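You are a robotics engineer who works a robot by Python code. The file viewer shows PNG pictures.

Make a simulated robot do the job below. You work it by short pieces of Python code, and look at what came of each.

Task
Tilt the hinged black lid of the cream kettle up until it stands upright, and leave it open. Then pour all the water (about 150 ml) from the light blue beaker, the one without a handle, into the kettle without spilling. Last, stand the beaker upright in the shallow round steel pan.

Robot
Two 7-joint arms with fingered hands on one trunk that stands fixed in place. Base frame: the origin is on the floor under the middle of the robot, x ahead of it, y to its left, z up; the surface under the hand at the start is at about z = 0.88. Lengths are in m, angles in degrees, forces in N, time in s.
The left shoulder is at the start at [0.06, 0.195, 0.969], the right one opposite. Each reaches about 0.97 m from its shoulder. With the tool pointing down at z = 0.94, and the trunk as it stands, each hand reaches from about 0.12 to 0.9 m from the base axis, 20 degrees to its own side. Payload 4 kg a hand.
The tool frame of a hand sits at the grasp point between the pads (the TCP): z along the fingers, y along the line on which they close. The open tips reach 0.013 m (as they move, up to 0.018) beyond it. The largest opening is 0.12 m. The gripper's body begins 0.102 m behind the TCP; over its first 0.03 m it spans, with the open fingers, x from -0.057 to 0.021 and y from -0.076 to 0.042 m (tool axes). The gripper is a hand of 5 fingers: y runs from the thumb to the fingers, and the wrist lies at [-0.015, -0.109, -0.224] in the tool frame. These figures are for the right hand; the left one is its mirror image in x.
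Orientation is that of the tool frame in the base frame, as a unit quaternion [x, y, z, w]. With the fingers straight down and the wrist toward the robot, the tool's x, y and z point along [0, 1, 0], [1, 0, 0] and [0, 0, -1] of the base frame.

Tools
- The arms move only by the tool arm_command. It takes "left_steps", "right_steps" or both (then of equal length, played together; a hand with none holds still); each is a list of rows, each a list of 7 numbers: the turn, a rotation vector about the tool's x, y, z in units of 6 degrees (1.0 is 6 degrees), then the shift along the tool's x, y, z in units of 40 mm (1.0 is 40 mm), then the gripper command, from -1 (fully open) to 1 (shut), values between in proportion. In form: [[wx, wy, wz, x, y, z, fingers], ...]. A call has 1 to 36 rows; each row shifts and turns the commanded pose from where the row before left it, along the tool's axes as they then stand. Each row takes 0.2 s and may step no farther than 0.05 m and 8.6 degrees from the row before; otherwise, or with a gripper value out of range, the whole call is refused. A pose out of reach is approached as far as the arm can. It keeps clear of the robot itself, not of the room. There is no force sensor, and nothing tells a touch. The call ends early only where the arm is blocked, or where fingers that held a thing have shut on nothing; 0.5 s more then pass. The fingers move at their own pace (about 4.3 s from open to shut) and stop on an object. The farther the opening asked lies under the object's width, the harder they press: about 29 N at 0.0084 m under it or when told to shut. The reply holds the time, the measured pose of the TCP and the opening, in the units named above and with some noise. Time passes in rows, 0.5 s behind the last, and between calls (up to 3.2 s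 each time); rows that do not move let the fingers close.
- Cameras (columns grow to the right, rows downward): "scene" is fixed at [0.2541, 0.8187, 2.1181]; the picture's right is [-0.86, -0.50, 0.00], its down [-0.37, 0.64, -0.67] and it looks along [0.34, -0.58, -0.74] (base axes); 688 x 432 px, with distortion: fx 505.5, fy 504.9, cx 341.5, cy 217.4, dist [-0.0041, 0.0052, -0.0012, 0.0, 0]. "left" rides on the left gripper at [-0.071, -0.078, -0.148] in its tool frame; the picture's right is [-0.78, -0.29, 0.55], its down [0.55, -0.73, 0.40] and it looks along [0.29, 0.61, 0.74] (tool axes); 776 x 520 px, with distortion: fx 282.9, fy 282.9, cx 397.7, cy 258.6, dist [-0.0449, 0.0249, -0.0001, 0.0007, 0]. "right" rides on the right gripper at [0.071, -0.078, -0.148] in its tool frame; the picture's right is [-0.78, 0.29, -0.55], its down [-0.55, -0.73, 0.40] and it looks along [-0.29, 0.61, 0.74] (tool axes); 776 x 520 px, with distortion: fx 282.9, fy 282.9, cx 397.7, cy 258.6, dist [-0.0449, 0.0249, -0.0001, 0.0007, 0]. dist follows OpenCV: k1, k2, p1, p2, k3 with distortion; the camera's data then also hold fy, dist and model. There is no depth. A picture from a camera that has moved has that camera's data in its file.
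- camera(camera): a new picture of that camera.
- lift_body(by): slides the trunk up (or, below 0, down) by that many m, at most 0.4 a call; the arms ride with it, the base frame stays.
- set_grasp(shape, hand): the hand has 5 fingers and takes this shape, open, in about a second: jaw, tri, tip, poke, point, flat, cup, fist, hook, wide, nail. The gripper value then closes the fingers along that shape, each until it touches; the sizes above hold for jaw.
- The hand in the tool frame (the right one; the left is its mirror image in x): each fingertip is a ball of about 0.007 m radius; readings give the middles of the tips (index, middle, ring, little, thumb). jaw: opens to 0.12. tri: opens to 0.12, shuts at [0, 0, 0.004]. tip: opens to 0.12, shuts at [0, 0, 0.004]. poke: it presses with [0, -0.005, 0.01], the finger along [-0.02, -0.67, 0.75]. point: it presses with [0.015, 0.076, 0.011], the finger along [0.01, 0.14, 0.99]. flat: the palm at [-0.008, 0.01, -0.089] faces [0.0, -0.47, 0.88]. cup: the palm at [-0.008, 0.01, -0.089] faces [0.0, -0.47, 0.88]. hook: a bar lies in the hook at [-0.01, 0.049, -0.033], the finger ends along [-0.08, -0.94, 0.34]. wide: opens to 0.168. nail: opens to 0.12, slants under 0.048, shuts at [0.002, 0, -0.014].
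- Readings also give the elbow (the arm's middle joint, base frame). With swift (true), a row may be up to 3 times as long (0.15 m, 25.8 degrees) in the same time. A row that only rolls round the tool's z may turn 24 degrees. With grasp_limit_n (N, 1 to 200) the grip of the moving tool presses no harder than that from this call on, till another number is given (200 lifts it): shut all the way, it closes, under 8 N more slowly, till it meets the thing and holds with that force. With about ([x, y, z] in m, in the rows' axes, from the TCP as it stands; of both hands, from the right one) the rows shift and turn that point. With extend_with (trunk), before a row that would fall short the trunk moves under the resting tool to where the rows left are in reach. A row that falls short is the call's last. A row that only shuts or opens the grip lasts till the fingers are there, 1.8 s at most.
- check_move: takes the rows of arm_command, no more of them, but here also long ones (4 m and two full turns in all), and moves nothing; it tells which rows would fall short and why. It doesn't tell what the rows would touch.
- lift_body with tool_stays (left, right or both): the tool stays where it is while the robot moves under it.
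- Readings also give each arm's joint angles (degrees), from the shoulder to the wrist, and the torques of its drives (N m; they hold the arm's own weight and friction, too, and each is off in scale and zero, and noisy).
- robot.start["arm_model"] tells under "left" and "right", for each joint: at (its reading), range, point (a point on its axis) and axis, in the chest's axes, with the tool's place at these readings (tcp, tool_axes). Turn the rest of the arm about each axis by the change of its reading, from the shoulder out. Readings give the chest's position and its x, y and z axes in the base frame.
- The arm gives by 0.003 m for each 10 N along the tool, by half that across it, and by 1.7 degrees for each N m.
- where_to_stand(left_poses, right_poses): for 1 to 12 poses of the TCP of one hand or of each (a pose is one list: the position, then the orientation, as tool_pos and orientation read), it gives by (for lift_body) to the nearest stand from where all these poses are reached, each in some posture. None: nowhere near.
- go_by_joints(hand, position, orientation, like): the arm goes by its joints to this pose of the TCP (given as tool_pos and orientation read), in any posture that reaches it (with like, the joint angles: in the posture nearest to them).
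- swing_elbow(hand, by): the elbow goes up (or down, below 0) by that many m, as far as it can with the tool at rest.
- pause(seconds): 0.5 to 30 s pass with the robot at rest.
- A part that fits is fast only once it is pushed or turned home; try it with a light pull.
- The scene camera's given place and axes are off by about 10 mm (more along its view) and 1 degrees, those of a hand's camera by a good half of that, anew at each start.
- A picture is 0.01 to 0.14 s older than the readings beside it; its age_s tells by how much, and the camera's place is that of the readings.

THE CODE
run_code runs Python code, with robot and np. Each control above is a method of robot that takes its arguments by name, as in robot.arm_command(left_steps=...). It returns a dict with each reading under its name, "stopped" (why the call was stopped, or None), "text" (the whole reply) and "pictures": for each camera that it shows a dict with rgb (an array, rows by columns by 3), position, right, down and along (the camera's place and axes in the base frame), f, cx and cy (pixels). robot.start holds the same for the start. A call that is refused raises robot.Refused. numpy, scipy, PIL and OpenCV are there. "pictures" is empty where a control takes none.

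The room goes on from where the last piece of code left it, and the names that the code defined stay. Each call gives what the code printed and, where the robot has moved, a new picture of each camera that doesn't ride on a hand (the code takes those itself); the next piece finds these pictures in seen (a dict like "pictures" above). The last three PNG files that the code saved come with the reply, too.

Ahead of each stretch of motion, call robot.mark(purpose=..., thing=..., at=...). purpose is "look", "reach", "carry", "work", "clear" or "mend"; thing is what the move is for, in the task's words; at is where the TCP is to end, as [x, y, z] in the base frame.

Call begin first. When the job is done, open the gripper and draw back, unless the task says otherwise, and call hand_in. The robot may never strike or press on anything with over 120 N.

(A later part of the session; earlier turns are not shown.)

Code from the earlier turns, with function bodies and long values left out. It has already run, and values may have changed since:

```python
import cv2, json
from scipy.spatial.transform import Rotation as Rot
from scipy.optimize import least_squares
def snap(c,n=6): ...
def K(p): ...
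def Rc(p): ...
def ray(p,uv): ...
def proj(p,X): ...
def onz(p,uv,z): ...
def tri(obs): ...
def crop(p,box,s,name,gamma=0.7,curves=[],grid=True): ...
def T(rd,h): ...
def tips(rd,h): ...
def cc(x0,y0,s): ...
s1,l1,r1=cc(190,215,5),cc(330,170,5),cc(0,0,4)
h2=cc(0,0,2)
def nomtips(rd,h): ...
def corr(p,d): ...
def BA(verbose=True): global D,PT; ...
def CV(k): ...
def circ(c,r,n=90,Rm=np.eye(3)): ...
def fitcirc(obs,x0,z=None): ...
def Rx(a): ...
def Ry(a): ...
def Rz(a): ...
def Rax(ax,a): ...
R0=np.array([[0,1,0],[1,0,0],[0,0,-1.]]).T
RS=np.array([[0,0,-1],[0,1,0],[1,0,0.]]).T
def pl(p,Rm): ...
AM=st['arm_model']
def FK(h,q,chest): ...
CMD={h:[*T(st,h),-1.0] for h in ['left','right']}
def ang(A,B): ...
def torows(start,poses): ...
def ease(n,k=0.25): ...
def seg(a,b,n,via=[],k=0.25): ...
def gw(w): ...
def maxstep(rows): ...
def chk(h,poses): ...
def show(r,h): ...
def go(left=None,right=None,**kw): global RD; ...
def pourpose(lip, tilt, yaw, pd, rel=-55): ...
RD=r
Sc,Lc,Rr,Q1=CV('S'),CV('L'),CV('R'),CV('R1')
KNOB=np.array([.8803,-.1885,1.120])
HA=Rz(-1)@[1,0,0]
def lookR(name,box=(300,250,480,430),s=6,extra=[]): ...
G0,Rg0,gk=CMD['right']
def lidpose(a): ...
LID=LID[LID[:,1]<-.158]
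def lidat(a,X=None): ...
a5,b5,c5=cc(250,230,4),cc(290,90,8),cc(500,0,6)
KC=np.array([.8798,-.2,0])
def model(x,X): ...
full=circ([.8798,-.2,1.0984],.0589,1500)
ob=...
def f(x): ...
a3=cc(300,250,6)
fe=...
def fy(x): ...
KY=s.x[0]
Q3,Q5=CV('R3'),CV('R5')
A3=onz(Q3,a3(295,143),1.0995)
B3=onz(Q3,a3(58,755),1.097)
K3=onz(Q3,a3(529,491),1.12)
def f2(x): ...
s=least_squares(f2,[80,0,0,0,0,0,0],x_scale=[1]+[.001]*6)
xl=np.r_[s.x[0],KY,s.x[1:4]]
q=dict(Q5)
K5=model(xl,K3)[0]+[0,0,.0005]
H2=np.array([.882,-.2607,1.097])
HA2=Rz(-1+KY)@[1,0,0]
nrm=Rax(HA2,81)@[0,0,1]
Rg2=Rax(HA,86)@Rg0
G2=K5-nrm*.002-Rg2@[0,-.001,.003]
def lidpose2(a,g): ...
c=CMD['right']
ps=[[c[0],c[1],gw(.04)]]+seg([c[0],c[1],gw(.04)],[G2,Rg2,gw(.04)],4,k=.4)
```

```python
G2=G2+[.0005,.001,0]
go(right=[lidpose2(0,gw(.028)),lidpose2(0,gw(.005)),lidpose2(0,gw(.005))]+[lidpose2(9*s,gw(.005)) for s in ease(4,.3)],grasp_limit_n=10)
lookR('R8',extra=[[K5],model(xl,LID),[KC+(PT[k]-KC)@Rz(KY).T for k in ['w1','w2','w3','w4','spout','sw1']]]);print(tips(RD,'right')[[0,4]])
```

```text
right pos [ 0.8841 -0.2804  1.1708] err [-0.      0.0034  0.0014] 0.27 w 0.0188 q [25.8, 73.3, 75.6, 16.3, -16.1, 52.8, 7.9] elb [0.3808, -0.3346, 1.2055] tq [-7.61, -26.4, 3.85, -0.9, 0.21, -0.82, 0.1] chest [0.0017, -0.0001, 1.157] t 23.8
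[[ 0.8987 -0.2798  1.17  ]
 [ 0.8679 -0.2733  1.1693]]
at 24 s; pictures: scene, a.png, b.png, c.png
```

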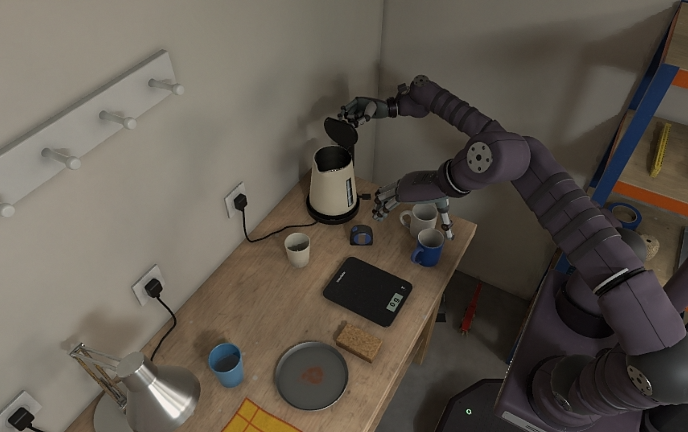

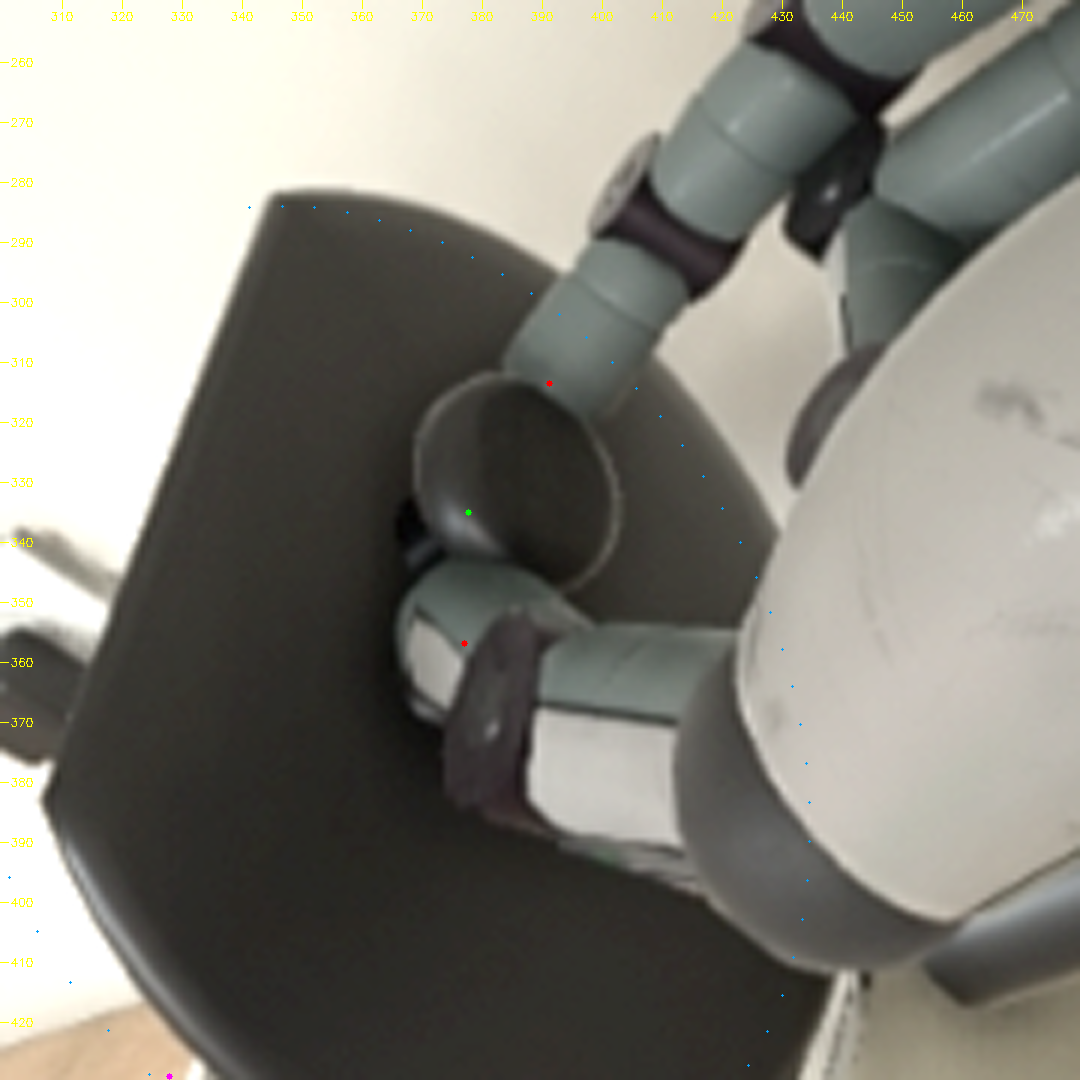

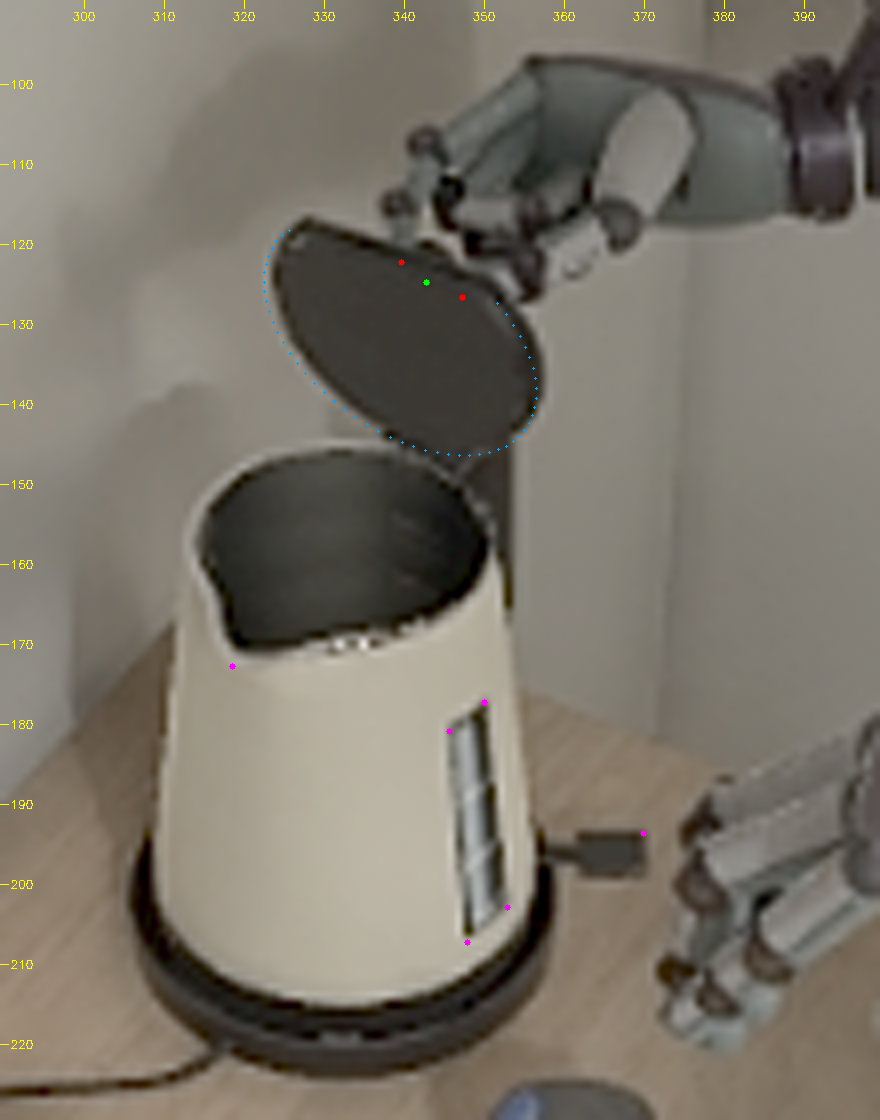

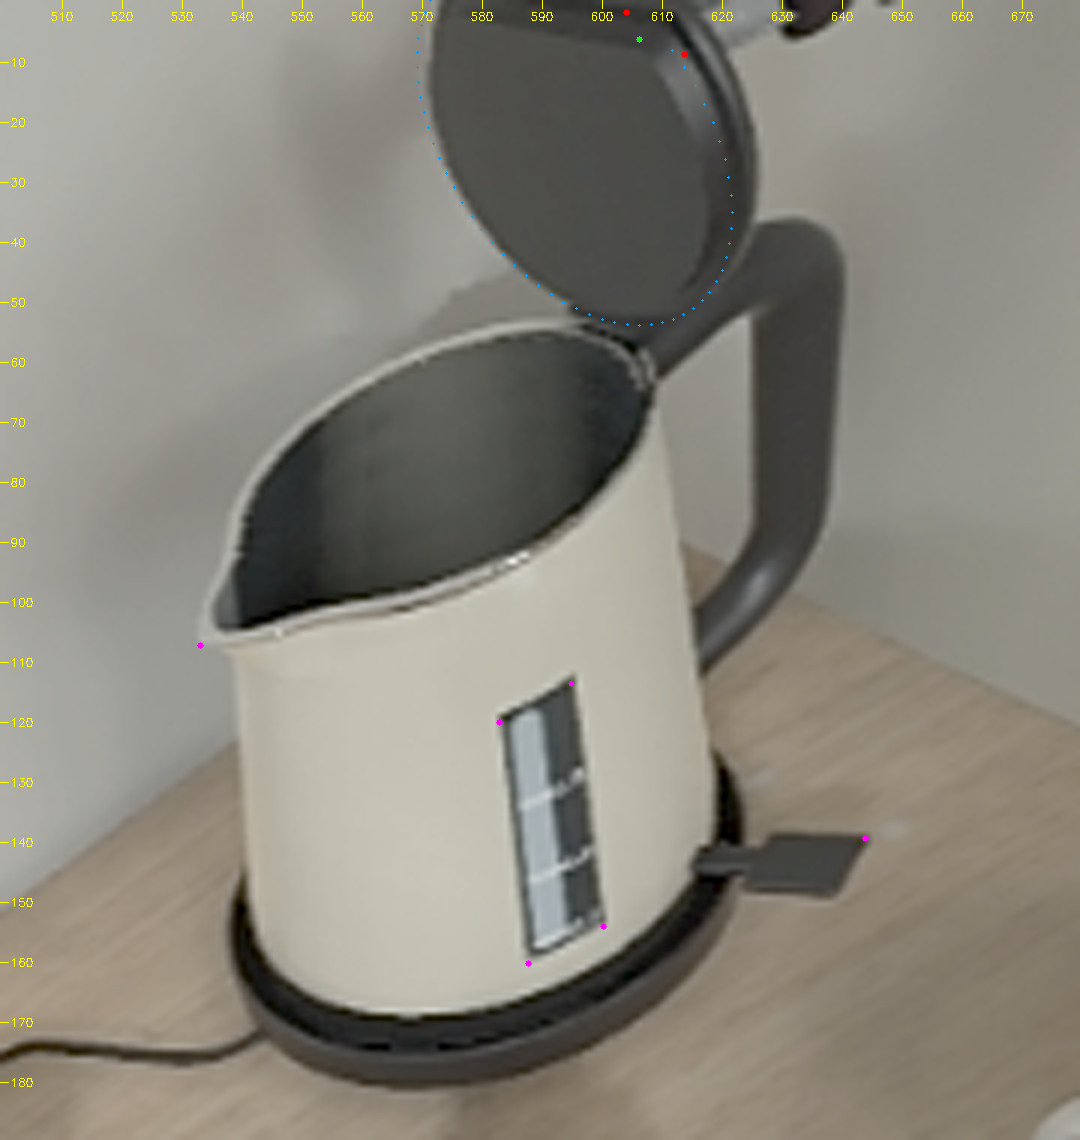

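```python
def shift(a,b,box):
    x0,y0,x1,y1=box;g=lambda p:cv2.cvtColor(p['rgb'],cv2.COLOR_RGB2GRAY).astype(np.float32)
    W=np.array([[1,0,x0],[0,1,y0]],np.float32)
    _,W=cv2.findTransformECC(g(a)[y0:y1,x0:x1],g(b),W,cv2.MOTION_TRANSLATION,(3,100,1e-6),None,1);return (W[:,2]-[x0,y0]).round(2)
def cmpk(a,b):
    print(a,b,'scene spout',shift(CV('S'+a),CV('S'+b),(310,155,345,178)),'base',shift(CV('S'+a),CV('S'+b),(303,205,350,226)),'| left spout',shift(CV('L'+a),CV('L'+b),(527,80,580,112)),'base',shift(CV('L'+a),CV('L'+b),(535,150,585,185)),'tape',shift(CV('L'+a),CV('L'+b),(562,187,612,226)),'socket',shift(CV('L'+a),CV('L'+b),(410,115,456,165)))
cmpk('R6','R7');cmpk('R7','R8')
crop(CV('LR6'),(560,0,640,70),12,'a.png',0.5);crop(CV('LR8'),(560,0,640,70),12,'b.png',0.5);
```

```text
R6 R7 scene spout [0.06 0.03] base [-0.01 -0.01] | left spout [0.03 0.06] base [-0.04  0.03] tape [-0.02  0.05] socket [-0.07  0.05]
R7 R8 scene spout [ 0.13 -0.34] base [ 0.08 -0.12] | left spout [ 0.59 -0.66] base [ 0.25 -0.24] tape [ 0.24 -0.15] socket [ 0.19 -0.15]
at 24 s; pictures: a.png, b.png
```

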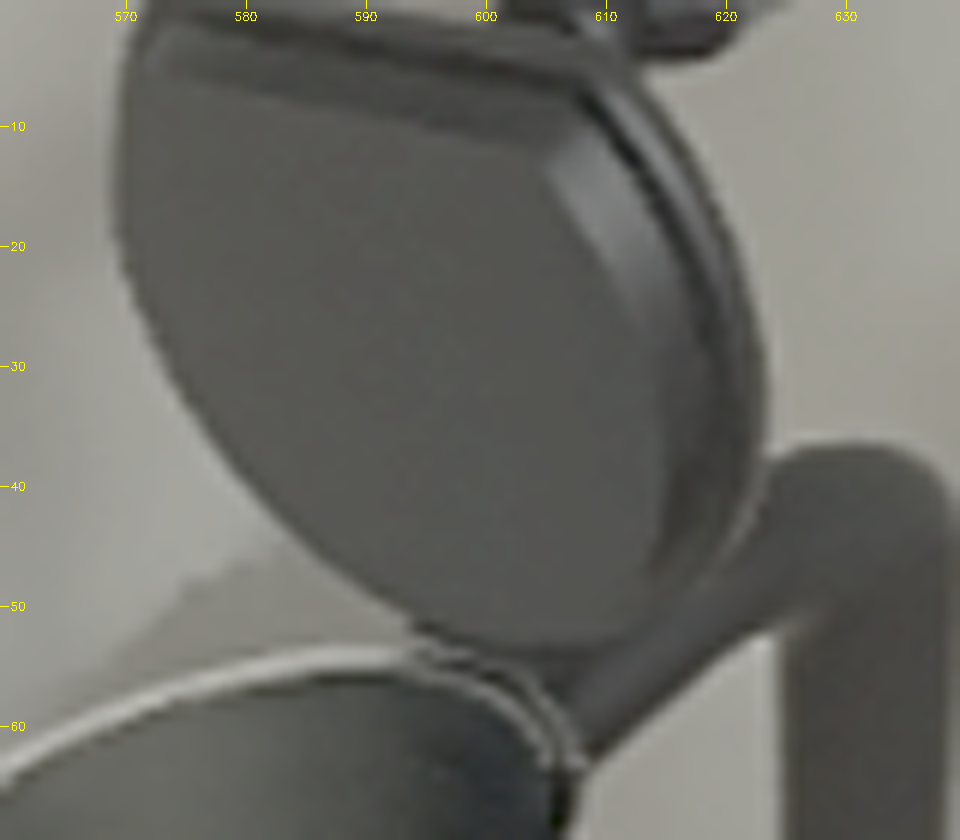

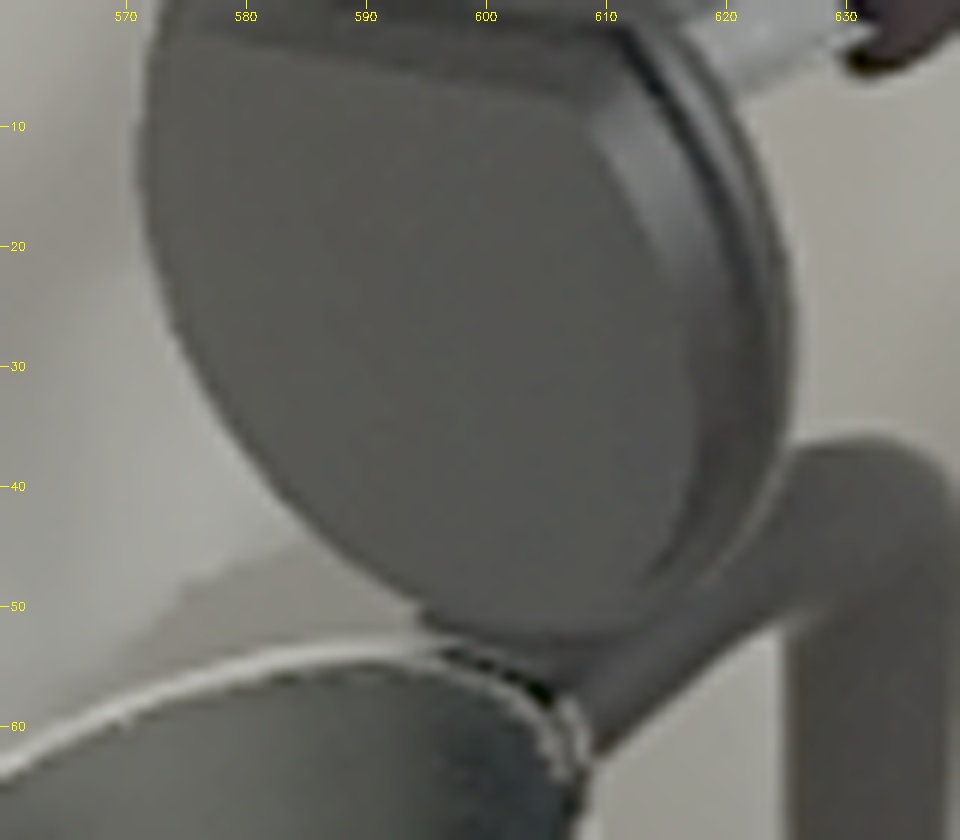

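```python
ps=[lidpose2(a,gw(.005)) for a in (10.2,11.5)]
for a in ps: a[1]=Rz(-.7)@lidpose2(9,0)[1]
chk('right',ps)
go(right=ps)
lookR('R9');cmpk('R7','R9')
for k in ['R7','R8','R9']: print(k,'lid corner',shift(CV('SR8'),CV('S'+k),(319,112,336,134)),shift(CV('LR8'),CV('L'+k),(604,3,620,22)))
crop(CV('LR9'),(560,0,640,70),12,'b.png',0.5);
```

```text
2 (np.float64(0.0017), np.float64(0.7)) every row is in reach
right fingertips at the last pose, as now bent (base frame): [[0.899, -0.286, 1.168], [0.86, -0.354, 1.173], [0.857, -0.363, 1.158], [0.855, -0.371, 1.145], [0.869, -0.279, 1.167]]
right pos [ 0.8856 -0.284   1.1708] err [0.0014 0.0029 0.0025] 0.12 w 0.0188 q [27.1, 72.5, 72.8, 18.9, -12.9, 50.8, 7.6] elb [0.3789, -0.3407, 1.2057] tq [-6.79, -25.84, 3.08, -1.45, -0.11, -0.65, -0.09] chest [0.0019, 0.0001, 1.157] t 24.6
R7 R9 scene spout [ 0.49 -0.94] base [ 0.21 -0.29] | left spout [ 1.63 -1.86] base [ 0.56 -0.54] tape [ 0.4 -0.2] socket [ 0.33 -0.33]
R7 lid corner [-1.57  2.73] [ 0.11 -0.72]
R8 lid corner [0. 0.] [0. 0.]
R9 lid corner [ 0.23 -0.46] [-0.67 -0.73]
at 25 s; pictures: scene, a.png, c.png, b.png
```

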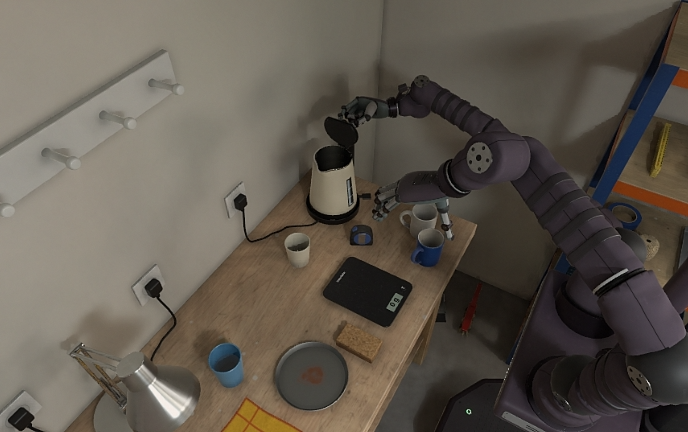

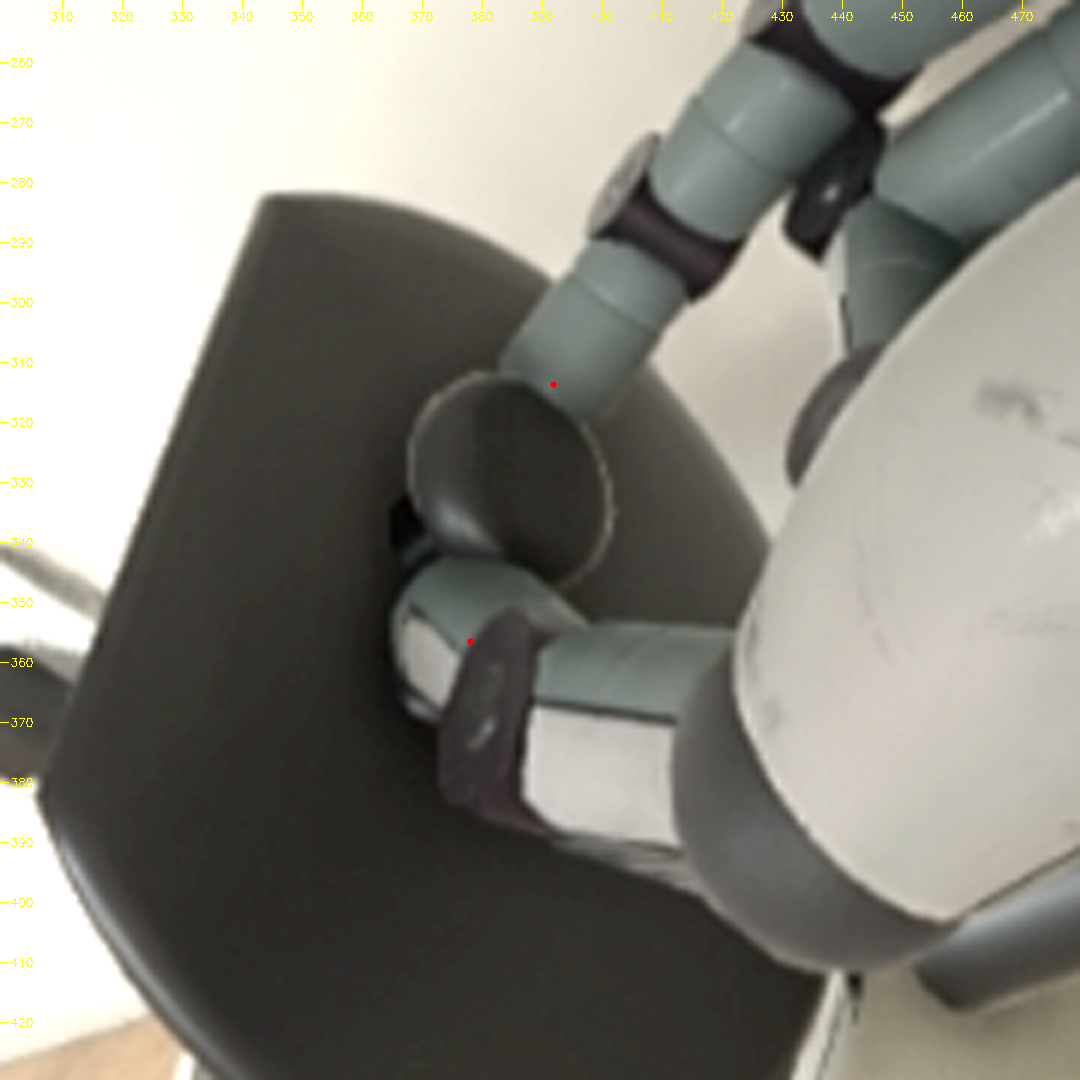

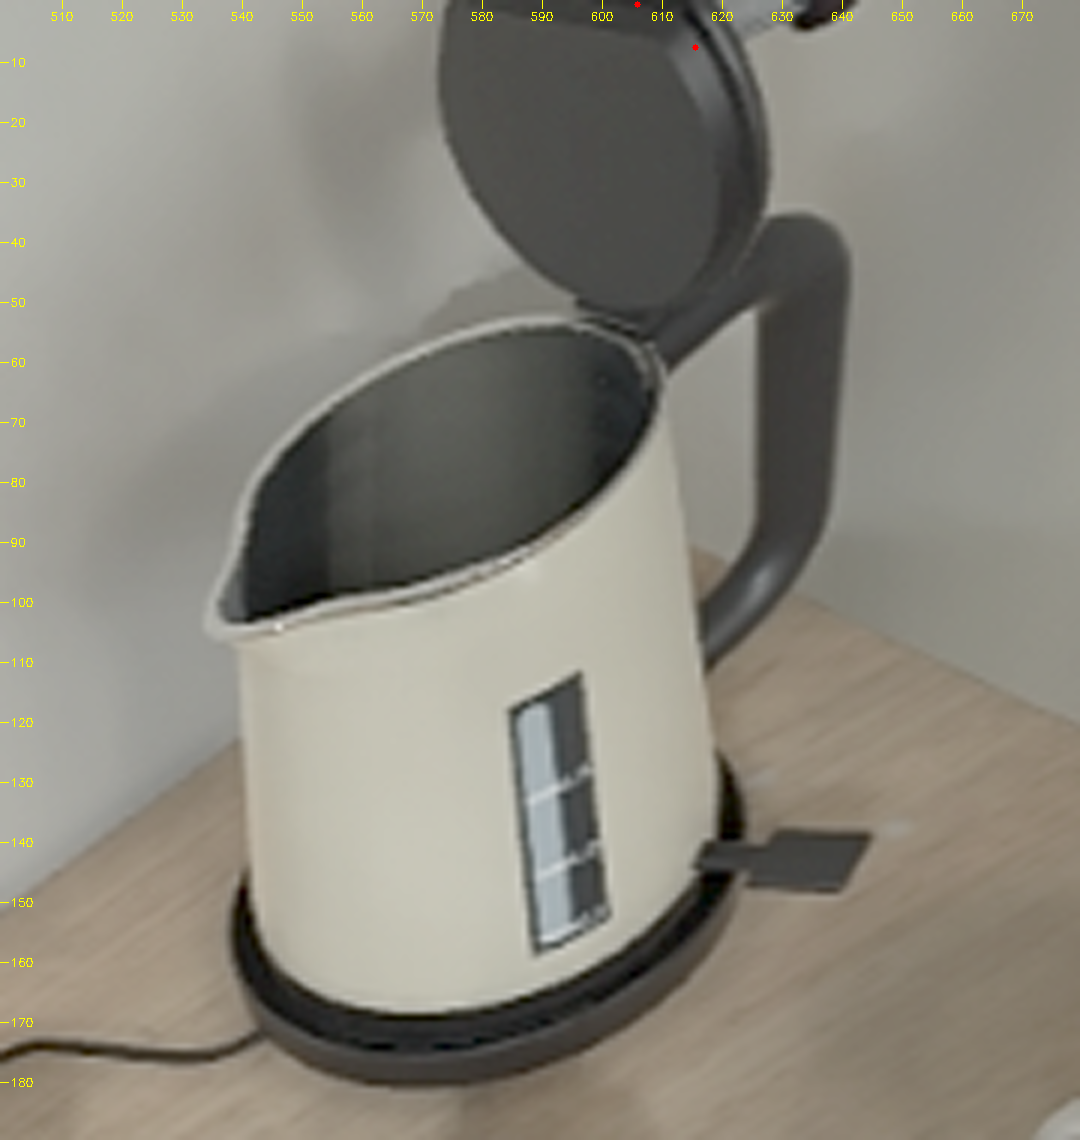

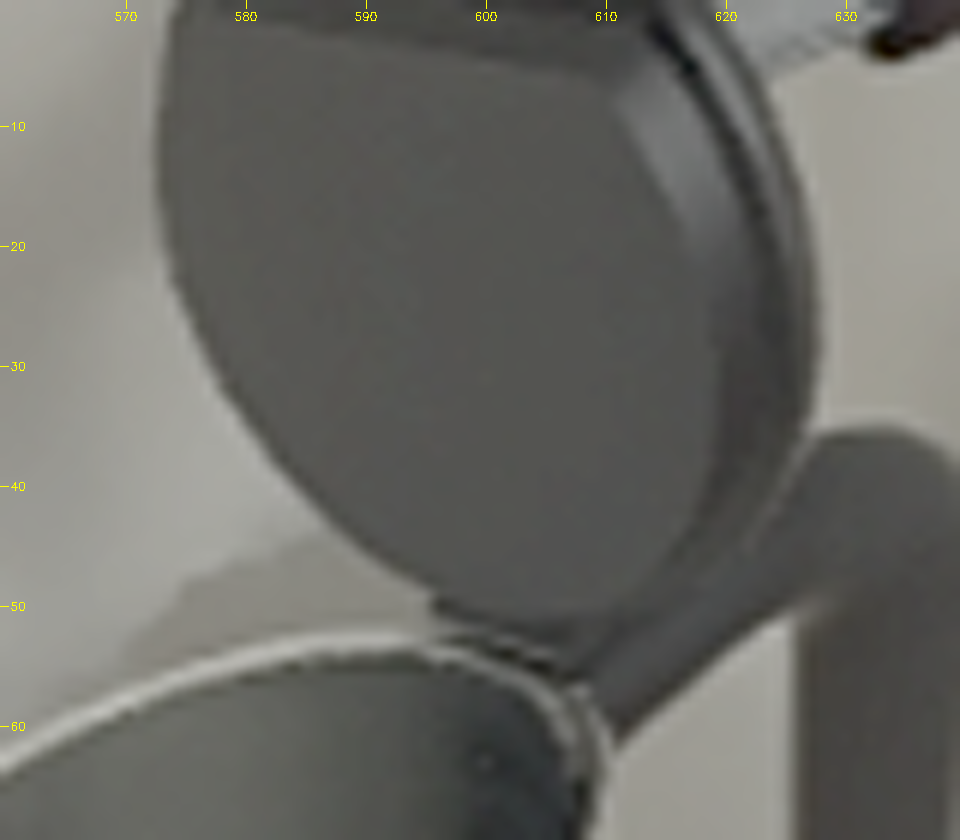

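```python
print('room corner',onz(CV('R'),(385,345),0), 'shelf post',[onz(Sc,h2(1140,565),z).round(2) for z in (0.1,.3,.5)],[onz(Sc,h2(1345,40),z).round(2) for z in (1.2,1.4,1.6)])
PARK=np.array([.68,-.37,1.28]);RP=Rx(35)@Ry(-14)@R0
robot.mark(purpose='clear',thing='hinged black lid of the cream kettle',at=PARK.tolist())
Rn=CMD['right'][1];e1=lidpose2(9.7,0)[0];e2=lidpose2(8.3,0)[0]+[0,0,.0005]
ps=[[e1,Rn,gw(.005)],[e2,Rn,gw(.005)],[e2,Rn,gw(.005)],[e2,Rn,gw(.031)],[e2+[0,-.002,0],Rn,gw(.036)],[e2+[0,-.008,.0005],Rn,gw(.042)],[e2+[0,-.02,.002],Rn,gw(.048)]]
rest=seg(ps[-1],[PARK,RP,-1],13,via=[e2+[-.005,-.09,.03]],k=.2)
ps+=rest
chk('right',ps)
go(right=ps)
lookR('R10',box=(0,0,776,520),s=2);cmpk('R7','R10')
for k in ['R6','R10']: print(k,'lid corner',shift(CV('SR8'),CV('S'+k),(319,112,336,134)))
```

```text
room corner [ 1.0541 -0.8464 -0.    ] shelf post [array([ 0.02, -0.98,  0.1 ]), array([ 0.04, -0.81,  0.3 ]), array([ 0.07, -0.63,  0.5 ])] [array([ 0.11, -1.46,  1.2 ]), array([ 0.14, -0.96,  1.4 ]), array([ 0.17, -0.46,  1.6 ])]
20 (np.float64(0.0342), np.float64(4.33)) right hand would fall short: row 10 (row 10: the arm is stretched; short by 0.007 m and 2.0 degrees; another posture of the arm reaches the last pose; with extend_with the robot looks for a place from which the rows are in reach)
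right fingertips at the last pose, as now bent (base frame): [[0.695, -0.369, 1.28], [0.658, -0.414, 1.331], [0.655, -0.431, 1.328], [0.653, -0.446, 1.324], [0.664, -0.365, 1.275]]
right pos [ 0.6799 -0.369   1.2798] err [-0.0001  0.001  -0.0002] 0.29 w 0.1119 q [62.8, 71.4, 124.0, 88.1, -90.1, 73.7, 41.2] elb [0.2377, -0.4983, 1.1877] tq [-6.06, -21.56, 9.05, 1.34, -0.64, -1.13, 0.02] chest [0.0018, 0.0002, 1.158] t 30.3
R7 R10 scene spout [ 0.31 -0.15] base [ 0.19 -0.05] | left spout [0.26 0.1 ] base [0.12 0.06] tape [-0.18  0.07] socket [-0.1   0.14]
R6 lid corner [-0.54  1.  ]
R10 lid corner [-0.17  0.26]
at 34 s; pictures: scene, a.png, b.png, c.png
```

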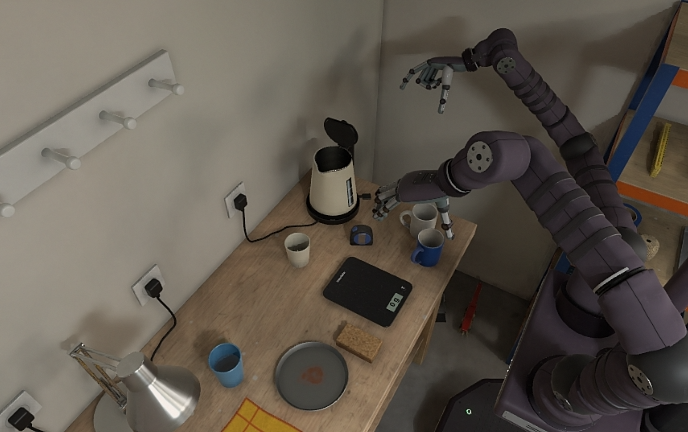

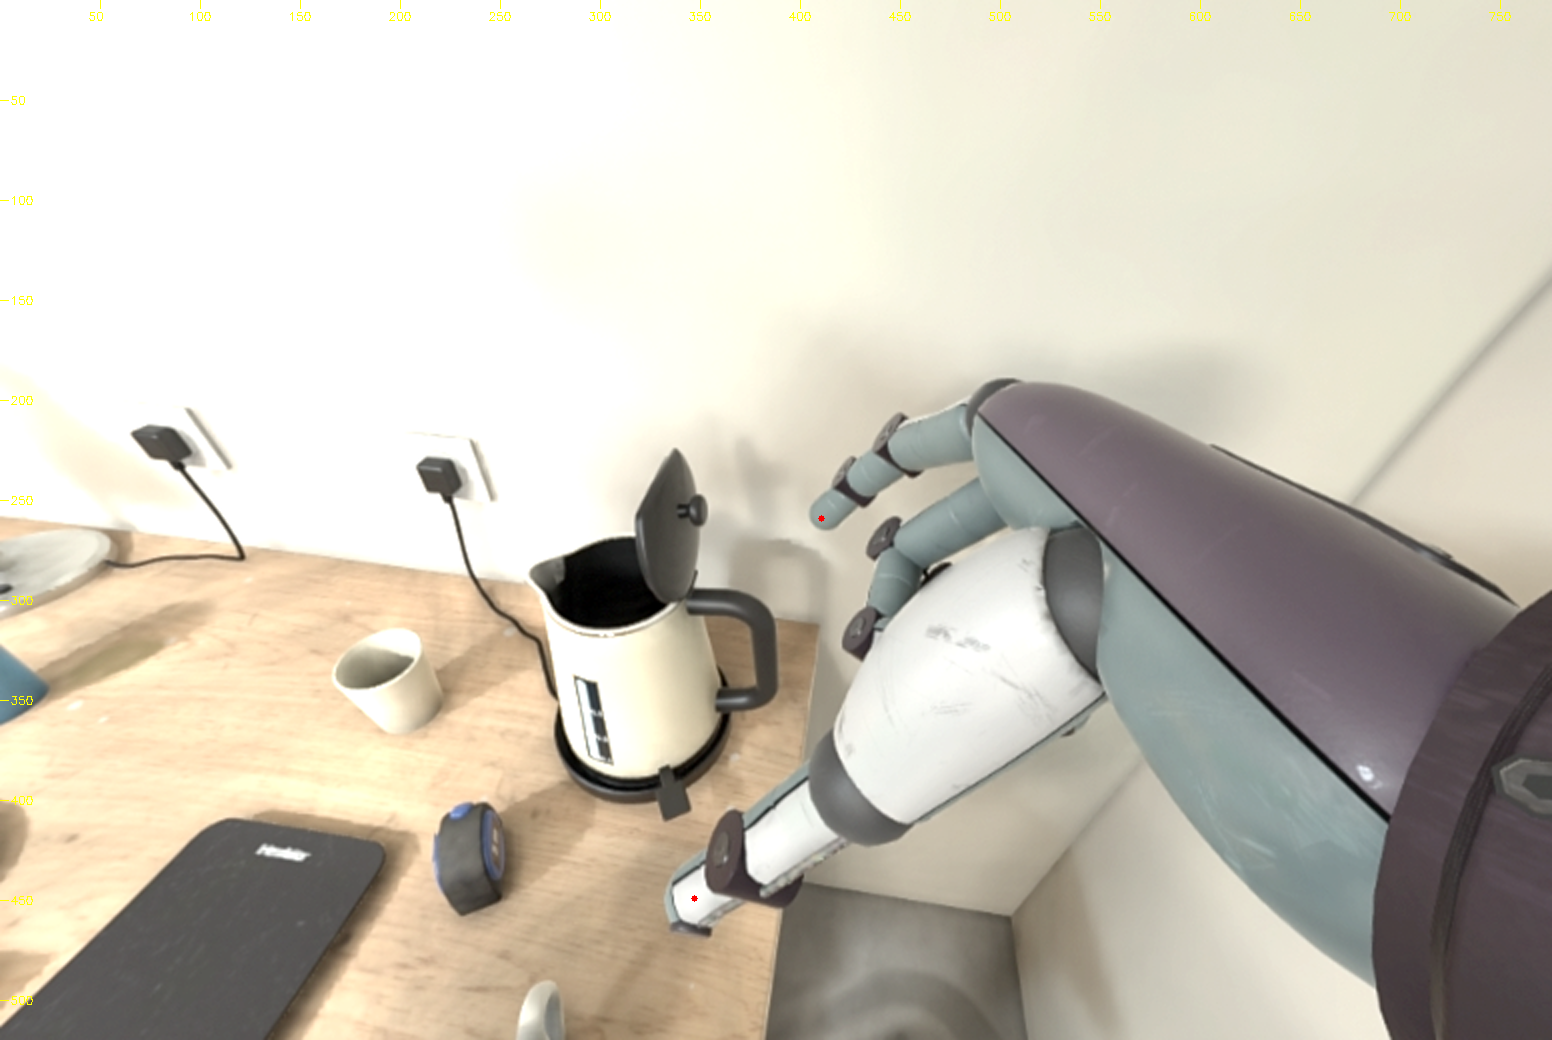

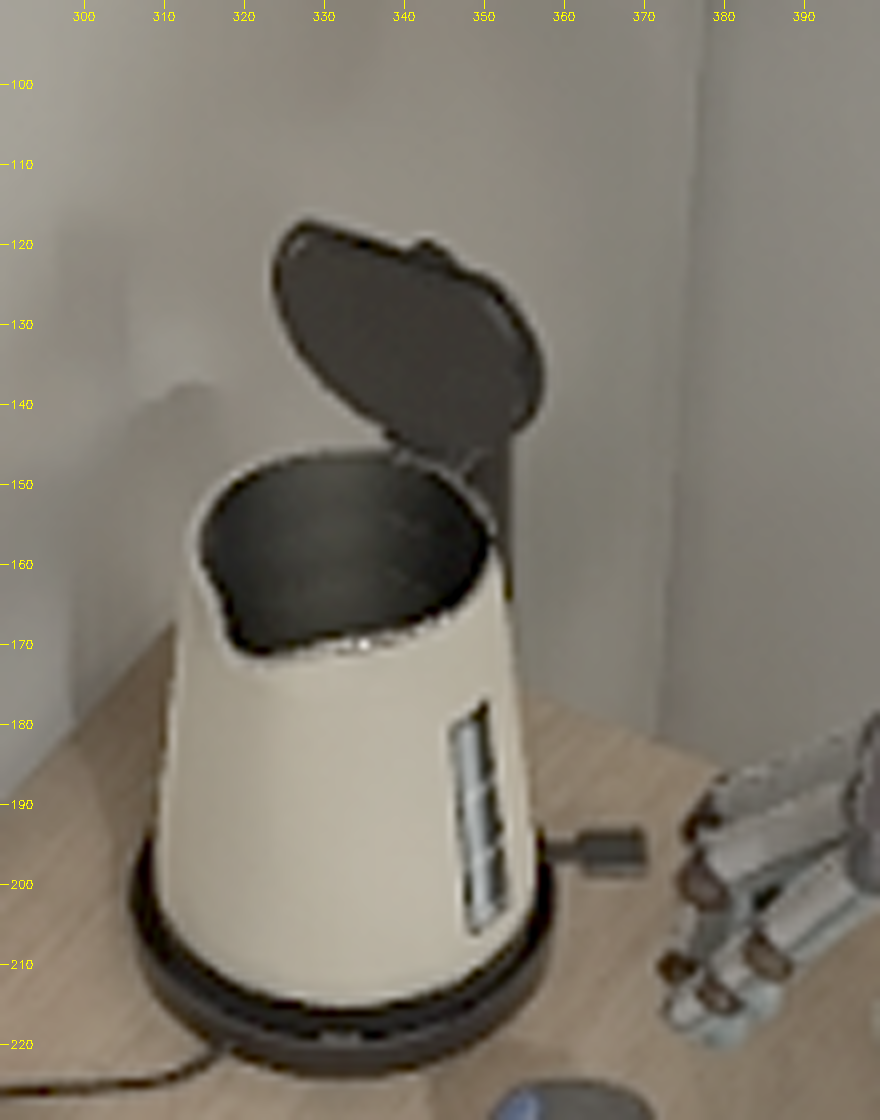

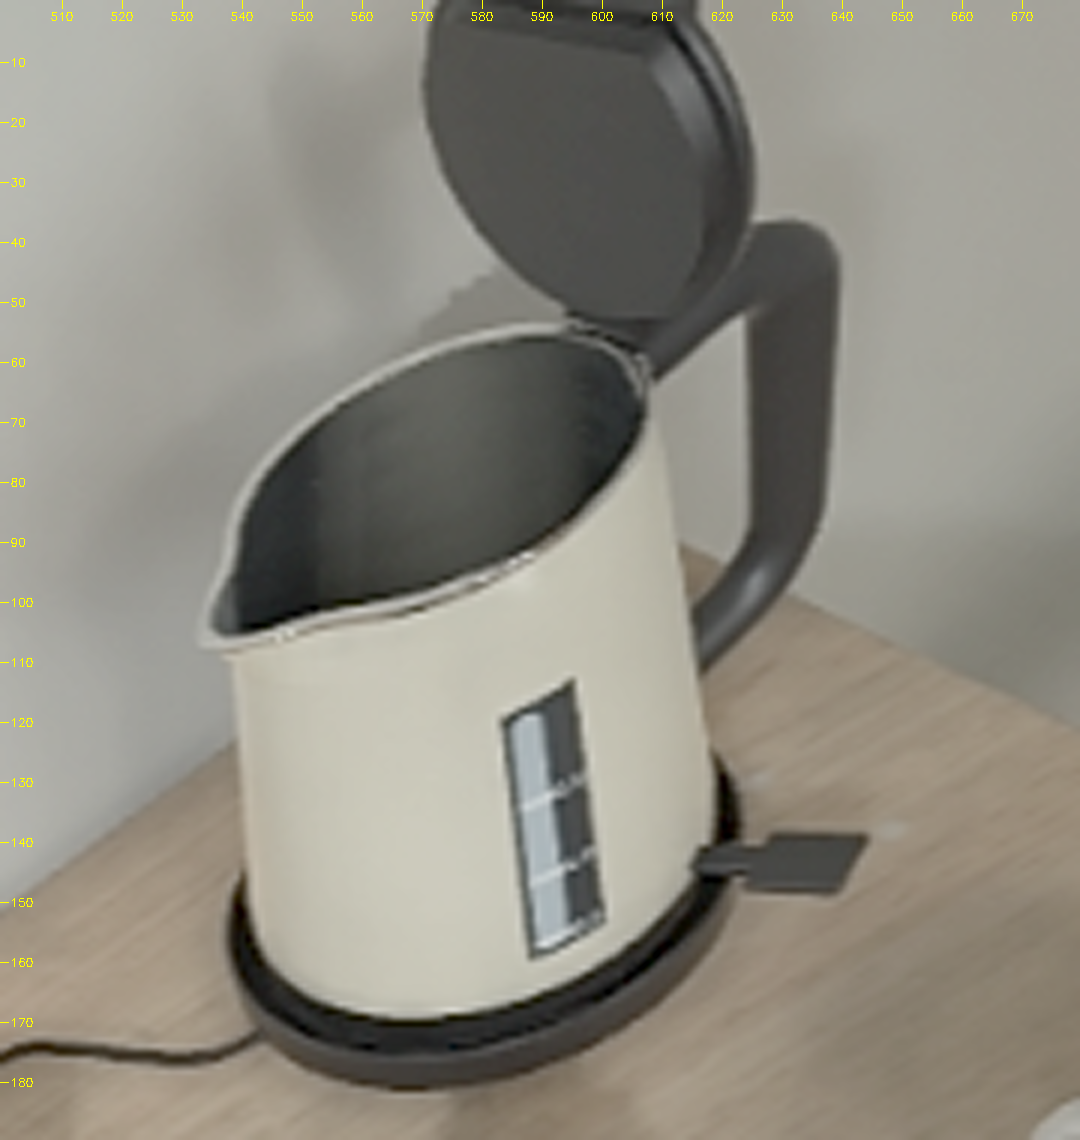

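```python
ZT=.8834
bk=fitcirc([(Sc,[s1(*a) for a in [(92,725),(185,640),(255,700),(160,786),(120,667)]]),
 (Lc,[l1(*a) for a in [(119,672),(187,585),(228,635),(158,724),(140,610)]]),
 (Rr,[r1(*a) for a in [(60,119),(200,150),(325,250),(250,286),(100,243),(2,150)]])],[.77,.45,.99,.04]);print('beaker',bk)
print('beaker base',fitcirc([(Sc,[s1(*a) for a in [(160,845),(200,864),(245,845),(266,805)]]),(Lc,[l1(*a) for a in [(322,695),(308,735),(275,756)]]),(Rr,[r1(*a) for a in [(200,420),(250,443),(310,449),(358,432)]])],[.79,.45,.88,.03],z=ZT+.002))
pn=fitcirc([(Sc,[s1(*a) for a in [(423,810),(610,632),(792,800),(605,981),(480,683),(740,925)]]),
 (Lc,[l1(*a) for a in [(361,925),(540,718),(708,905),(530,1118),(660,1055)]]),
 (Rr,[r1(*a) for a in [(20,515),(250,563),(427,720),(300,853),(100,885)]])],[.6,.35,.9,.1]);print('pan',pn)
print('pan stain',tri([(Sc,s1(622,800)),(Lc,l1(545,905)),(Rr,r1(128,722))]))
km=fitcirc([(CV('SR10'),[b5(*a) for a in [(200,550),(232,487),(340,452),(440,470),(488,545),(455,605)]]),
 (CV('LR10'),[c5(*a) for a in [(250,500),(320,420),(430,360),(540,332),(615,350),(640,400),(600,490),(500,567)]]),
 (CV('R10'),[h2(*a) for a in [(610,540),(570,620),(600,628),(640,622),(665,605)]])],[.88,-.2,1.094,.054]);print('mouth',km)
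B=np.r_[bk[0][:2],ZT]
Rb=Ry(20)@RS;pb=B+[.010,0,.063]
preb=pb-Rb[:,2]*.11+[0,0,.015]
ps=seg(CMD['left'],[preb,Rb,-1],22,via=[preb+[-.10,-.02,.10]],k=.2)
chk('left',ps+[[pb,Rb,-1]]);print(preb)
```

```text
beaker (array([0.7914, 0.4516, 0.9831, 0.0389]), array([ 0.1,  0.4, -0.2, -0.1,  0.5,  0.5,  0.2,  0.2, -0.2,  0. , -0.8, -0.5, -0.2, -0.4, -0.1,  0.4]))
beaker base (array([0.7899, 0.4518, 0.88  , 0.0318]), array([ 0.3, -0.5, -0.2,  0.5,  0. , -0.1,  0. ,  0.4, -0.4, -0.1, -0.1]))
pan (array([0.6103, 0.3494, 0.8959, 0.0939]), array([-0.2, -0.1,  0.3,  0.1, -0.5, -0. ,  0.3,  0.1,  0.2,  0. , -0.4, -0. ,  0.2,  0.1,  0.4, -0.4]))
pan stain (array([0.6088, 0.3423, 0.8852]), [[-0.4, -0.4], [-0.0, 0.4], [-0.2, 0.4]])
mouth (array([ 0.8792, -0.2048,  1.0955,  0.0543]), array([-0.5,  0.2,  0.6, -0.1, -0.3, -0.8, -0.6, -0.1,  0.3, -0.4, -0.4, -0.2, -0.8, -1.1,  1. ,  1.1,  0.6,  0.1,  1. ]))
23 (np.float64(0.116), np.float64(6.21)) left hand would fall short: row 16, 17, 18, 19, 20, 21, 22, 23 (row 16: joint 2, 5 at its end (1 is at the shoulder); short by 0.023 m and 7.0 degrees; another posture of the arm reaches the last pose; with extend_with the robot looks for a place from which the rows are in reach)
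left fingertips at the last pose, as now bent (base frame): [[0.807, 0.518, 0.95], [0.801, 0.518, 0.934], [0.79, 0.519, 0.92], [0.768, 0.52, 0.912], [0.802, 0.384, 0.946]]
[0.698  0.4516 0.999 ]
at 36 s; pictures: scene
```

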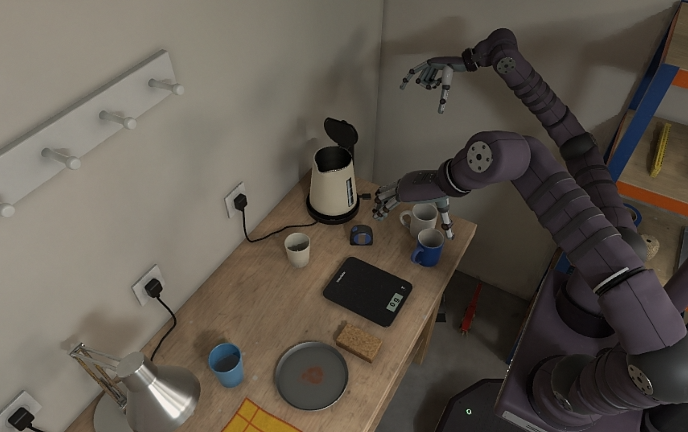

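```python
CH=np.array(RD['chest position'])
mL=AM['left'];lo,hi=np.array(mL['range']).T
_p=np.array(mL['point']+[mL['tcp']],float);_a=np.array(mL['axis'],float);_a/=np.linalg.norm(_a,axis=1)[:,None];_R=np.array(mL['tool_axes']).T;_at=np.array(mL['at'])
def rod(a,t):
    Kx=np.array([[0,-a[2],a[1]],[a[2],0,-a[0]],[-a[1],a[0],0]]);return np.eye(3)+np.sin(t)*Kx+(1-np.cos(t))*Kx@Kx
def fk(q):
    pts=_p.copy();ax=_a.copy();Rm=_R
    for i in range(7):
        Q=rod(ax[i],np.radians(q[i]-_at[i]));pts[i+1:]=(pts[i+1:]-pts[i])@Q.T+pts[i];ax[i+1:]=ax[i+1:]@Q.T;Rm=Q@Rm
    J=np.r_[np.cross(ax,pts[7]-pts[:7]).T,ax.T]
    return pts+CH,Rm,J,ax
def ik(q,p,Rm,it=60):
    q=np.array(q,float)
    for i in range(it):
        pts,Rq,J,_=fk(q);e=np.r_[p-pts[7],Rot.from_matrix(Rm@Rq.T).as_rotvec()]
        if np.linalg.norm(e)<2e-4: return q,True
        dq=np.degrees(J.T@np.linalg.solve(J@J.T+1e-4*np.eye(6),e));dq*=min(1,20/np.abs(dq).max());q=np.clip(q+dq,lo,hi)
    return q,False
def desc(q):
    pts,Rq,J,ax=fk(q);fe=pts[4]+ax[4]*np.dot(pts[5]-pts[4],ax[4])
    return f"{np.round(q).astype(int)} elb {pts[3].round(2)} fore {fe.round(2)} wr {pts[5].round(2)} marg {np.minimum(q-lo,hi-q).min():.0f}"
rng=np.random.default_rng(0)
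def fam(p,Rm,n=120):
    out=[]
    for i in range(n):
        q,ok=ik(rng.uniform(lo,hi),p,Rm)
        if ok and all(np.abs(q-o).max()>22 for o in out): out.append(q)
    for q in sorted(out,key=lambda q:(q[5]>0,q[2])): print('  ',desc(q))
print(desc(np.array(RD['left_joint angles'])))
print('grasp');fam(pb,Rb)
print('pour 0');fam(*pourpose([.879,-.185,1.21],0,-50,-105))
print('pour 115');fam(*pourpose([.879,-.185,1.125],115,-50,-105))
```

```text
[-25 -10  11 101 -36  70  37] elb [0.03 0.32 1.49] fore [0.32 0.13 1.59] wr [0.35 0.18 1.61] marg 45
grasp
   [-129  -68 -124   84   17  -62    2] elb [0.29 0.46 1.19] fore [0.61 0.34 1.07] wr [0.59 0.34 1.01] marg 0
   [-118  -84 -100   86    5  -65  -18] elb [0.26 0.48 1.09] fore [0.6  0.36 1.07] wr [0.59 0.34 1.01] marg 0
   [-23 117 -97  86   8 -20 172] elb [0.37 0.06 1.04] fore [0.57 0.34 0.95] wr [0.59 0.34 1.01] marg 0
   [-23  91 -70  79  44 -22 102] elb [0.4  0.09 1.18] fore [0.62 0.29 0.98] wr [0.59 0.34 1.01] marg 27
   [-13  71 -46  79  47 -33  70] elb [0.4  0.18 1.26] fore [0.63 0.29 1.02] wr [0.59 0.34 1.01] marg 47
   [  6  58 -13  80  40 -45  46] elb [0.38 0.29 1.29] fore [0.63 0.31 1.04] wr [0.59 0.34 1.01] marg 60
   [ 25  56  16  81  32 -53  29] elb [0.35 0.37 1.27] fore [0.62 0.32 1.06] wr [0.59 0.34 1.01] marg 62
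   [ 52  69  59  84  16 -63   1] elb [0.29 0.46 1.18] fore [0.61 0.34 1.07] wr [0.59 0.34 1.01] marg 49
   [ 63 118 115  90 -13 -60 -56] elb [0.24 0.4  0.93] fore [0.57 0.39 1.05] wr [0.59 0.34 1.01] marg 0
   [ -23  112 -108   81  147   19   31] elb [0.38 0.06 1.08] fore [0.62 0.32 1.05] wr [0.59 0.34 1.01] marg 6
   [-25 101 -97  84 164  19   0] elb [0.39 0.07 1.14] fore [0.61 0.34 1.07] wr [0.59 0.34 1.01] marg 0
   [ -17   73  -66   91 -163   32  -69] elb [0.4  0.16 1.26] fore [0.56 0.39 1.04] wr [0.59 0.34 1.01] marg 1
   [   5   57  -30   92 -158   46 -107] elb [0.37 0.29 1.3 ] fore [0.54 0.39 1.  ] wr [0.59 0.34 1.01] marg 6
   [ 62 118  98  83 157  59 146] elb [0.24 0.38 0.92] fore [0.59 0.31 0.95] wr [0.59 0.34 1.01] marg 0
pour 0
   [ -51   98  -94   62  -41  -24 -165] elb [ 0.31 -0.05  1.2 ] fore [ 0.66 -0.03  1.18] wr [ 0.67 -0.06  1.24] marg 7
   [-50  84 -65  59 -26  -9 151] elb [ 0.31 -0.03  1.26] fore [ 0.65 -0.08  1.18] wr [ 0.67 -0.06  1.24] marg 21
   [-49  81 -58  54  -4  -3 122] elb [ 0.32 -0.02  1.27] fore [ 0.65 -0.1   1.19] wr [ 0.67 -0.06  1.24] marg 37
   [-34  67 -36  49 164  -1 -73] elb [0.35 0.07 1.32] fore [ 0.69 -0.01  1.27] wr [ 0.67 -0.06  1.24] marg 0
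   [-24  66  -4  41 105 -15 -39] elb [0.37 0.11 1.31] fore [ 0.7  -0.03  1.29] wr [ 0.67 -0.06  1.24] marg 39
   [ -8  70  42  42  66 -30 -41] elb [0.39 0.16 1.27] fore [ 0.7  -0.03  1.29] wr [ 0.67 -0.06  1.24] marg 40
   [ -2  77  65  43  51 -37 -48] elb [0.41 0.17 1.24] fore [ 0.7  -0.03  1.29] wr [ 0.67 -0.06  1.24] marg 41
   [  3  94 107  48  22 -47 -67] elb [0.41 0.17 1.15] fore [ 0.69 -0.01  1.27] wr [ 0.67 -0.06  1.24] marg 24
   [  0 104 129  51   9 -50 -79] elb [0.41 0.15 1.11] fore [ 0.69 -0.    1.26] wr [ 0.67 -0.06  1.24] marg 14
   [ -44  107 -132   42  118   32   73] elb [ 0.33 -0.04  1.16] fore [ 0.66 -0.12  1.24] wr [ 0.67 -0.06  1.24] marg 11
   [-49  88 -78  42  67  13  71] elb [ 0.32 -0.03  1.24] fore [ 0.66 -0.12  1.24] wr [ 0.67 -0.06  1.24] marg 30
   [-48  84 -65  44  44   7  82] elb [ 0.32 -0.02  1.26] fore [ 0.66 -0.12  1.23] wr [ 0.67 -0.06  1.24] marg 34
   [-48  82 -58  49  20   2  99] elb [ 0.32 -0.02  1.27] fore [ 0.66 -0.12  1.21] wr [ 0.67 -0.06  1.24] marg 36
   [ -33   65  -32   57 -162    6 -110] elb [0.35 0.08 1.33] fore [0.68 0.   1.23] wr [ 0.67 -0.06  1.24] marg 2
   [ -25   63  -12   61 -143   16 -144] elb [0.36 0.11 1.32] fore [ 0.67 -0.01  1.19] wr [ 0.67 -0.06  1.24] marg 21
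   [ -11   66   18   62 -139   28 -172] elb [0.39 0.16 1.29] fore [ 0.66 -0.03  1.18] wr [ 0.67 -0.06  1.24] marg 0
   [  -3   72   39   61 -143   36  172] elb [0.4  0.19 1.25] fore [ 0.66 -0.05  1.17] wr [ 0.67 -0.06  1.24] marg 0
pour 115
   [ -53  105 -116   45 -164   -8 -134] elb [ 0.29 -0.07  1.18] fore [ 0.63 -0.17  1.24] wr [ 0.64 -0.18  1.18] marg 0
   [ -54  107 -115   54 -125   -1 -172] elb [ 0.29 -0.08  1.16] fore [ 0.64 -0.13  1.22] wr [ 0.64 -0.18  1.18] marg 0
   [ -52  100 -105   37  164  -13 -113] elb [ 0.3  -0.06  1.2 ] fore [ 0.63 -0.19  1.24] wr [ 0.64 -0.18  1.18] marg 0
   [-50  93 -81  30 126 -22 -98] elb [ 0.31 -0.05  1.22] fore [ 0.63 -0.2   1.23] wr [ 0.64 -0.18  1.18] marg 25
   [-47  87 -53  28  95 -29 -95] elb [ 0.33 -0.03  1.23] fore [ 0.63 -0.21  1.23] wr [ 0.64 -0.18  1.18] marg 26
   [-40  82 -19  30  63 -37 -97] elb [ 0.34 -0.    1.25] fore [ 0.63 -0.21  1.23] wr [ 0.64 -0.18  1.18] marg 28
   [ -34   79    5   32   44  -43 -101] elb [0.35 0.02 1.25] fore [ 0.63 -0.2   1.23] wr [ 0.64 -0.18  1.18] marg 30
   [ -19   82   52   39    9  -51 -116] elb [0.38 0.07 1.23] fore [ 0.63 -0.19  1.24] wr [ 0.64 -0.18  1.18] marg 36
   [ -12   90   78   44   -8  -52 -128] elb [0.4  0.09 1.19] fore [ 0.63 -0.17  1.24] wr [ 0.64 -0.18  1.18] marg 28
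   [  -9  101  105   48  -26  -49 -143] elb [0.4  0.09 1.14] fore [ 0.63 -0.16  1.24] wr [ 0.64 -0.18  1.18] marg 17
   [ -41  118 -138   36   21   14   66] elb [ 0.32 -0.03  1.09] fore [ 0.65 -0.16  1.11] wr [ 0.64 -0.18  1.18] marg 0
   [ -49  115 -121   53  -52    1  125] elb [ 0.3  -0.06  1.11] fore [ 0.65 -0.11  1.15] wr [ 0.64 -0.18  1.18] marg 3
   [ -47  116 -121   48  -26    6   99] elb [ 0.31 -0.06  1.11] fore [ 0.65 -0.13  1.13] wr [ 0.64 -0.18  1.18] marg 2
   [ -47   83  -52   54 -125   33  128] elb [ 0.32 -0.02  1.26] fore [ 0.65 -0.11  1.16] wr [ 0.64 -0.18  1.18] marg 35
   [ -22   79   11   47 -158   50   95] elb [0.38 0.07 1.24] fore [ 0.65 -0.13  1.13] wr [ 0.64 -0.18  1.18] marg 6
   [-10  97  67  37 164  49  69] elb [0.4  0.08 1.14] fore [ 0.65 -0.16  1.11] wr [ 0.64 -0.18  1.18] marg 0
at 36 s; pictures: none, as the robot has not moved
```

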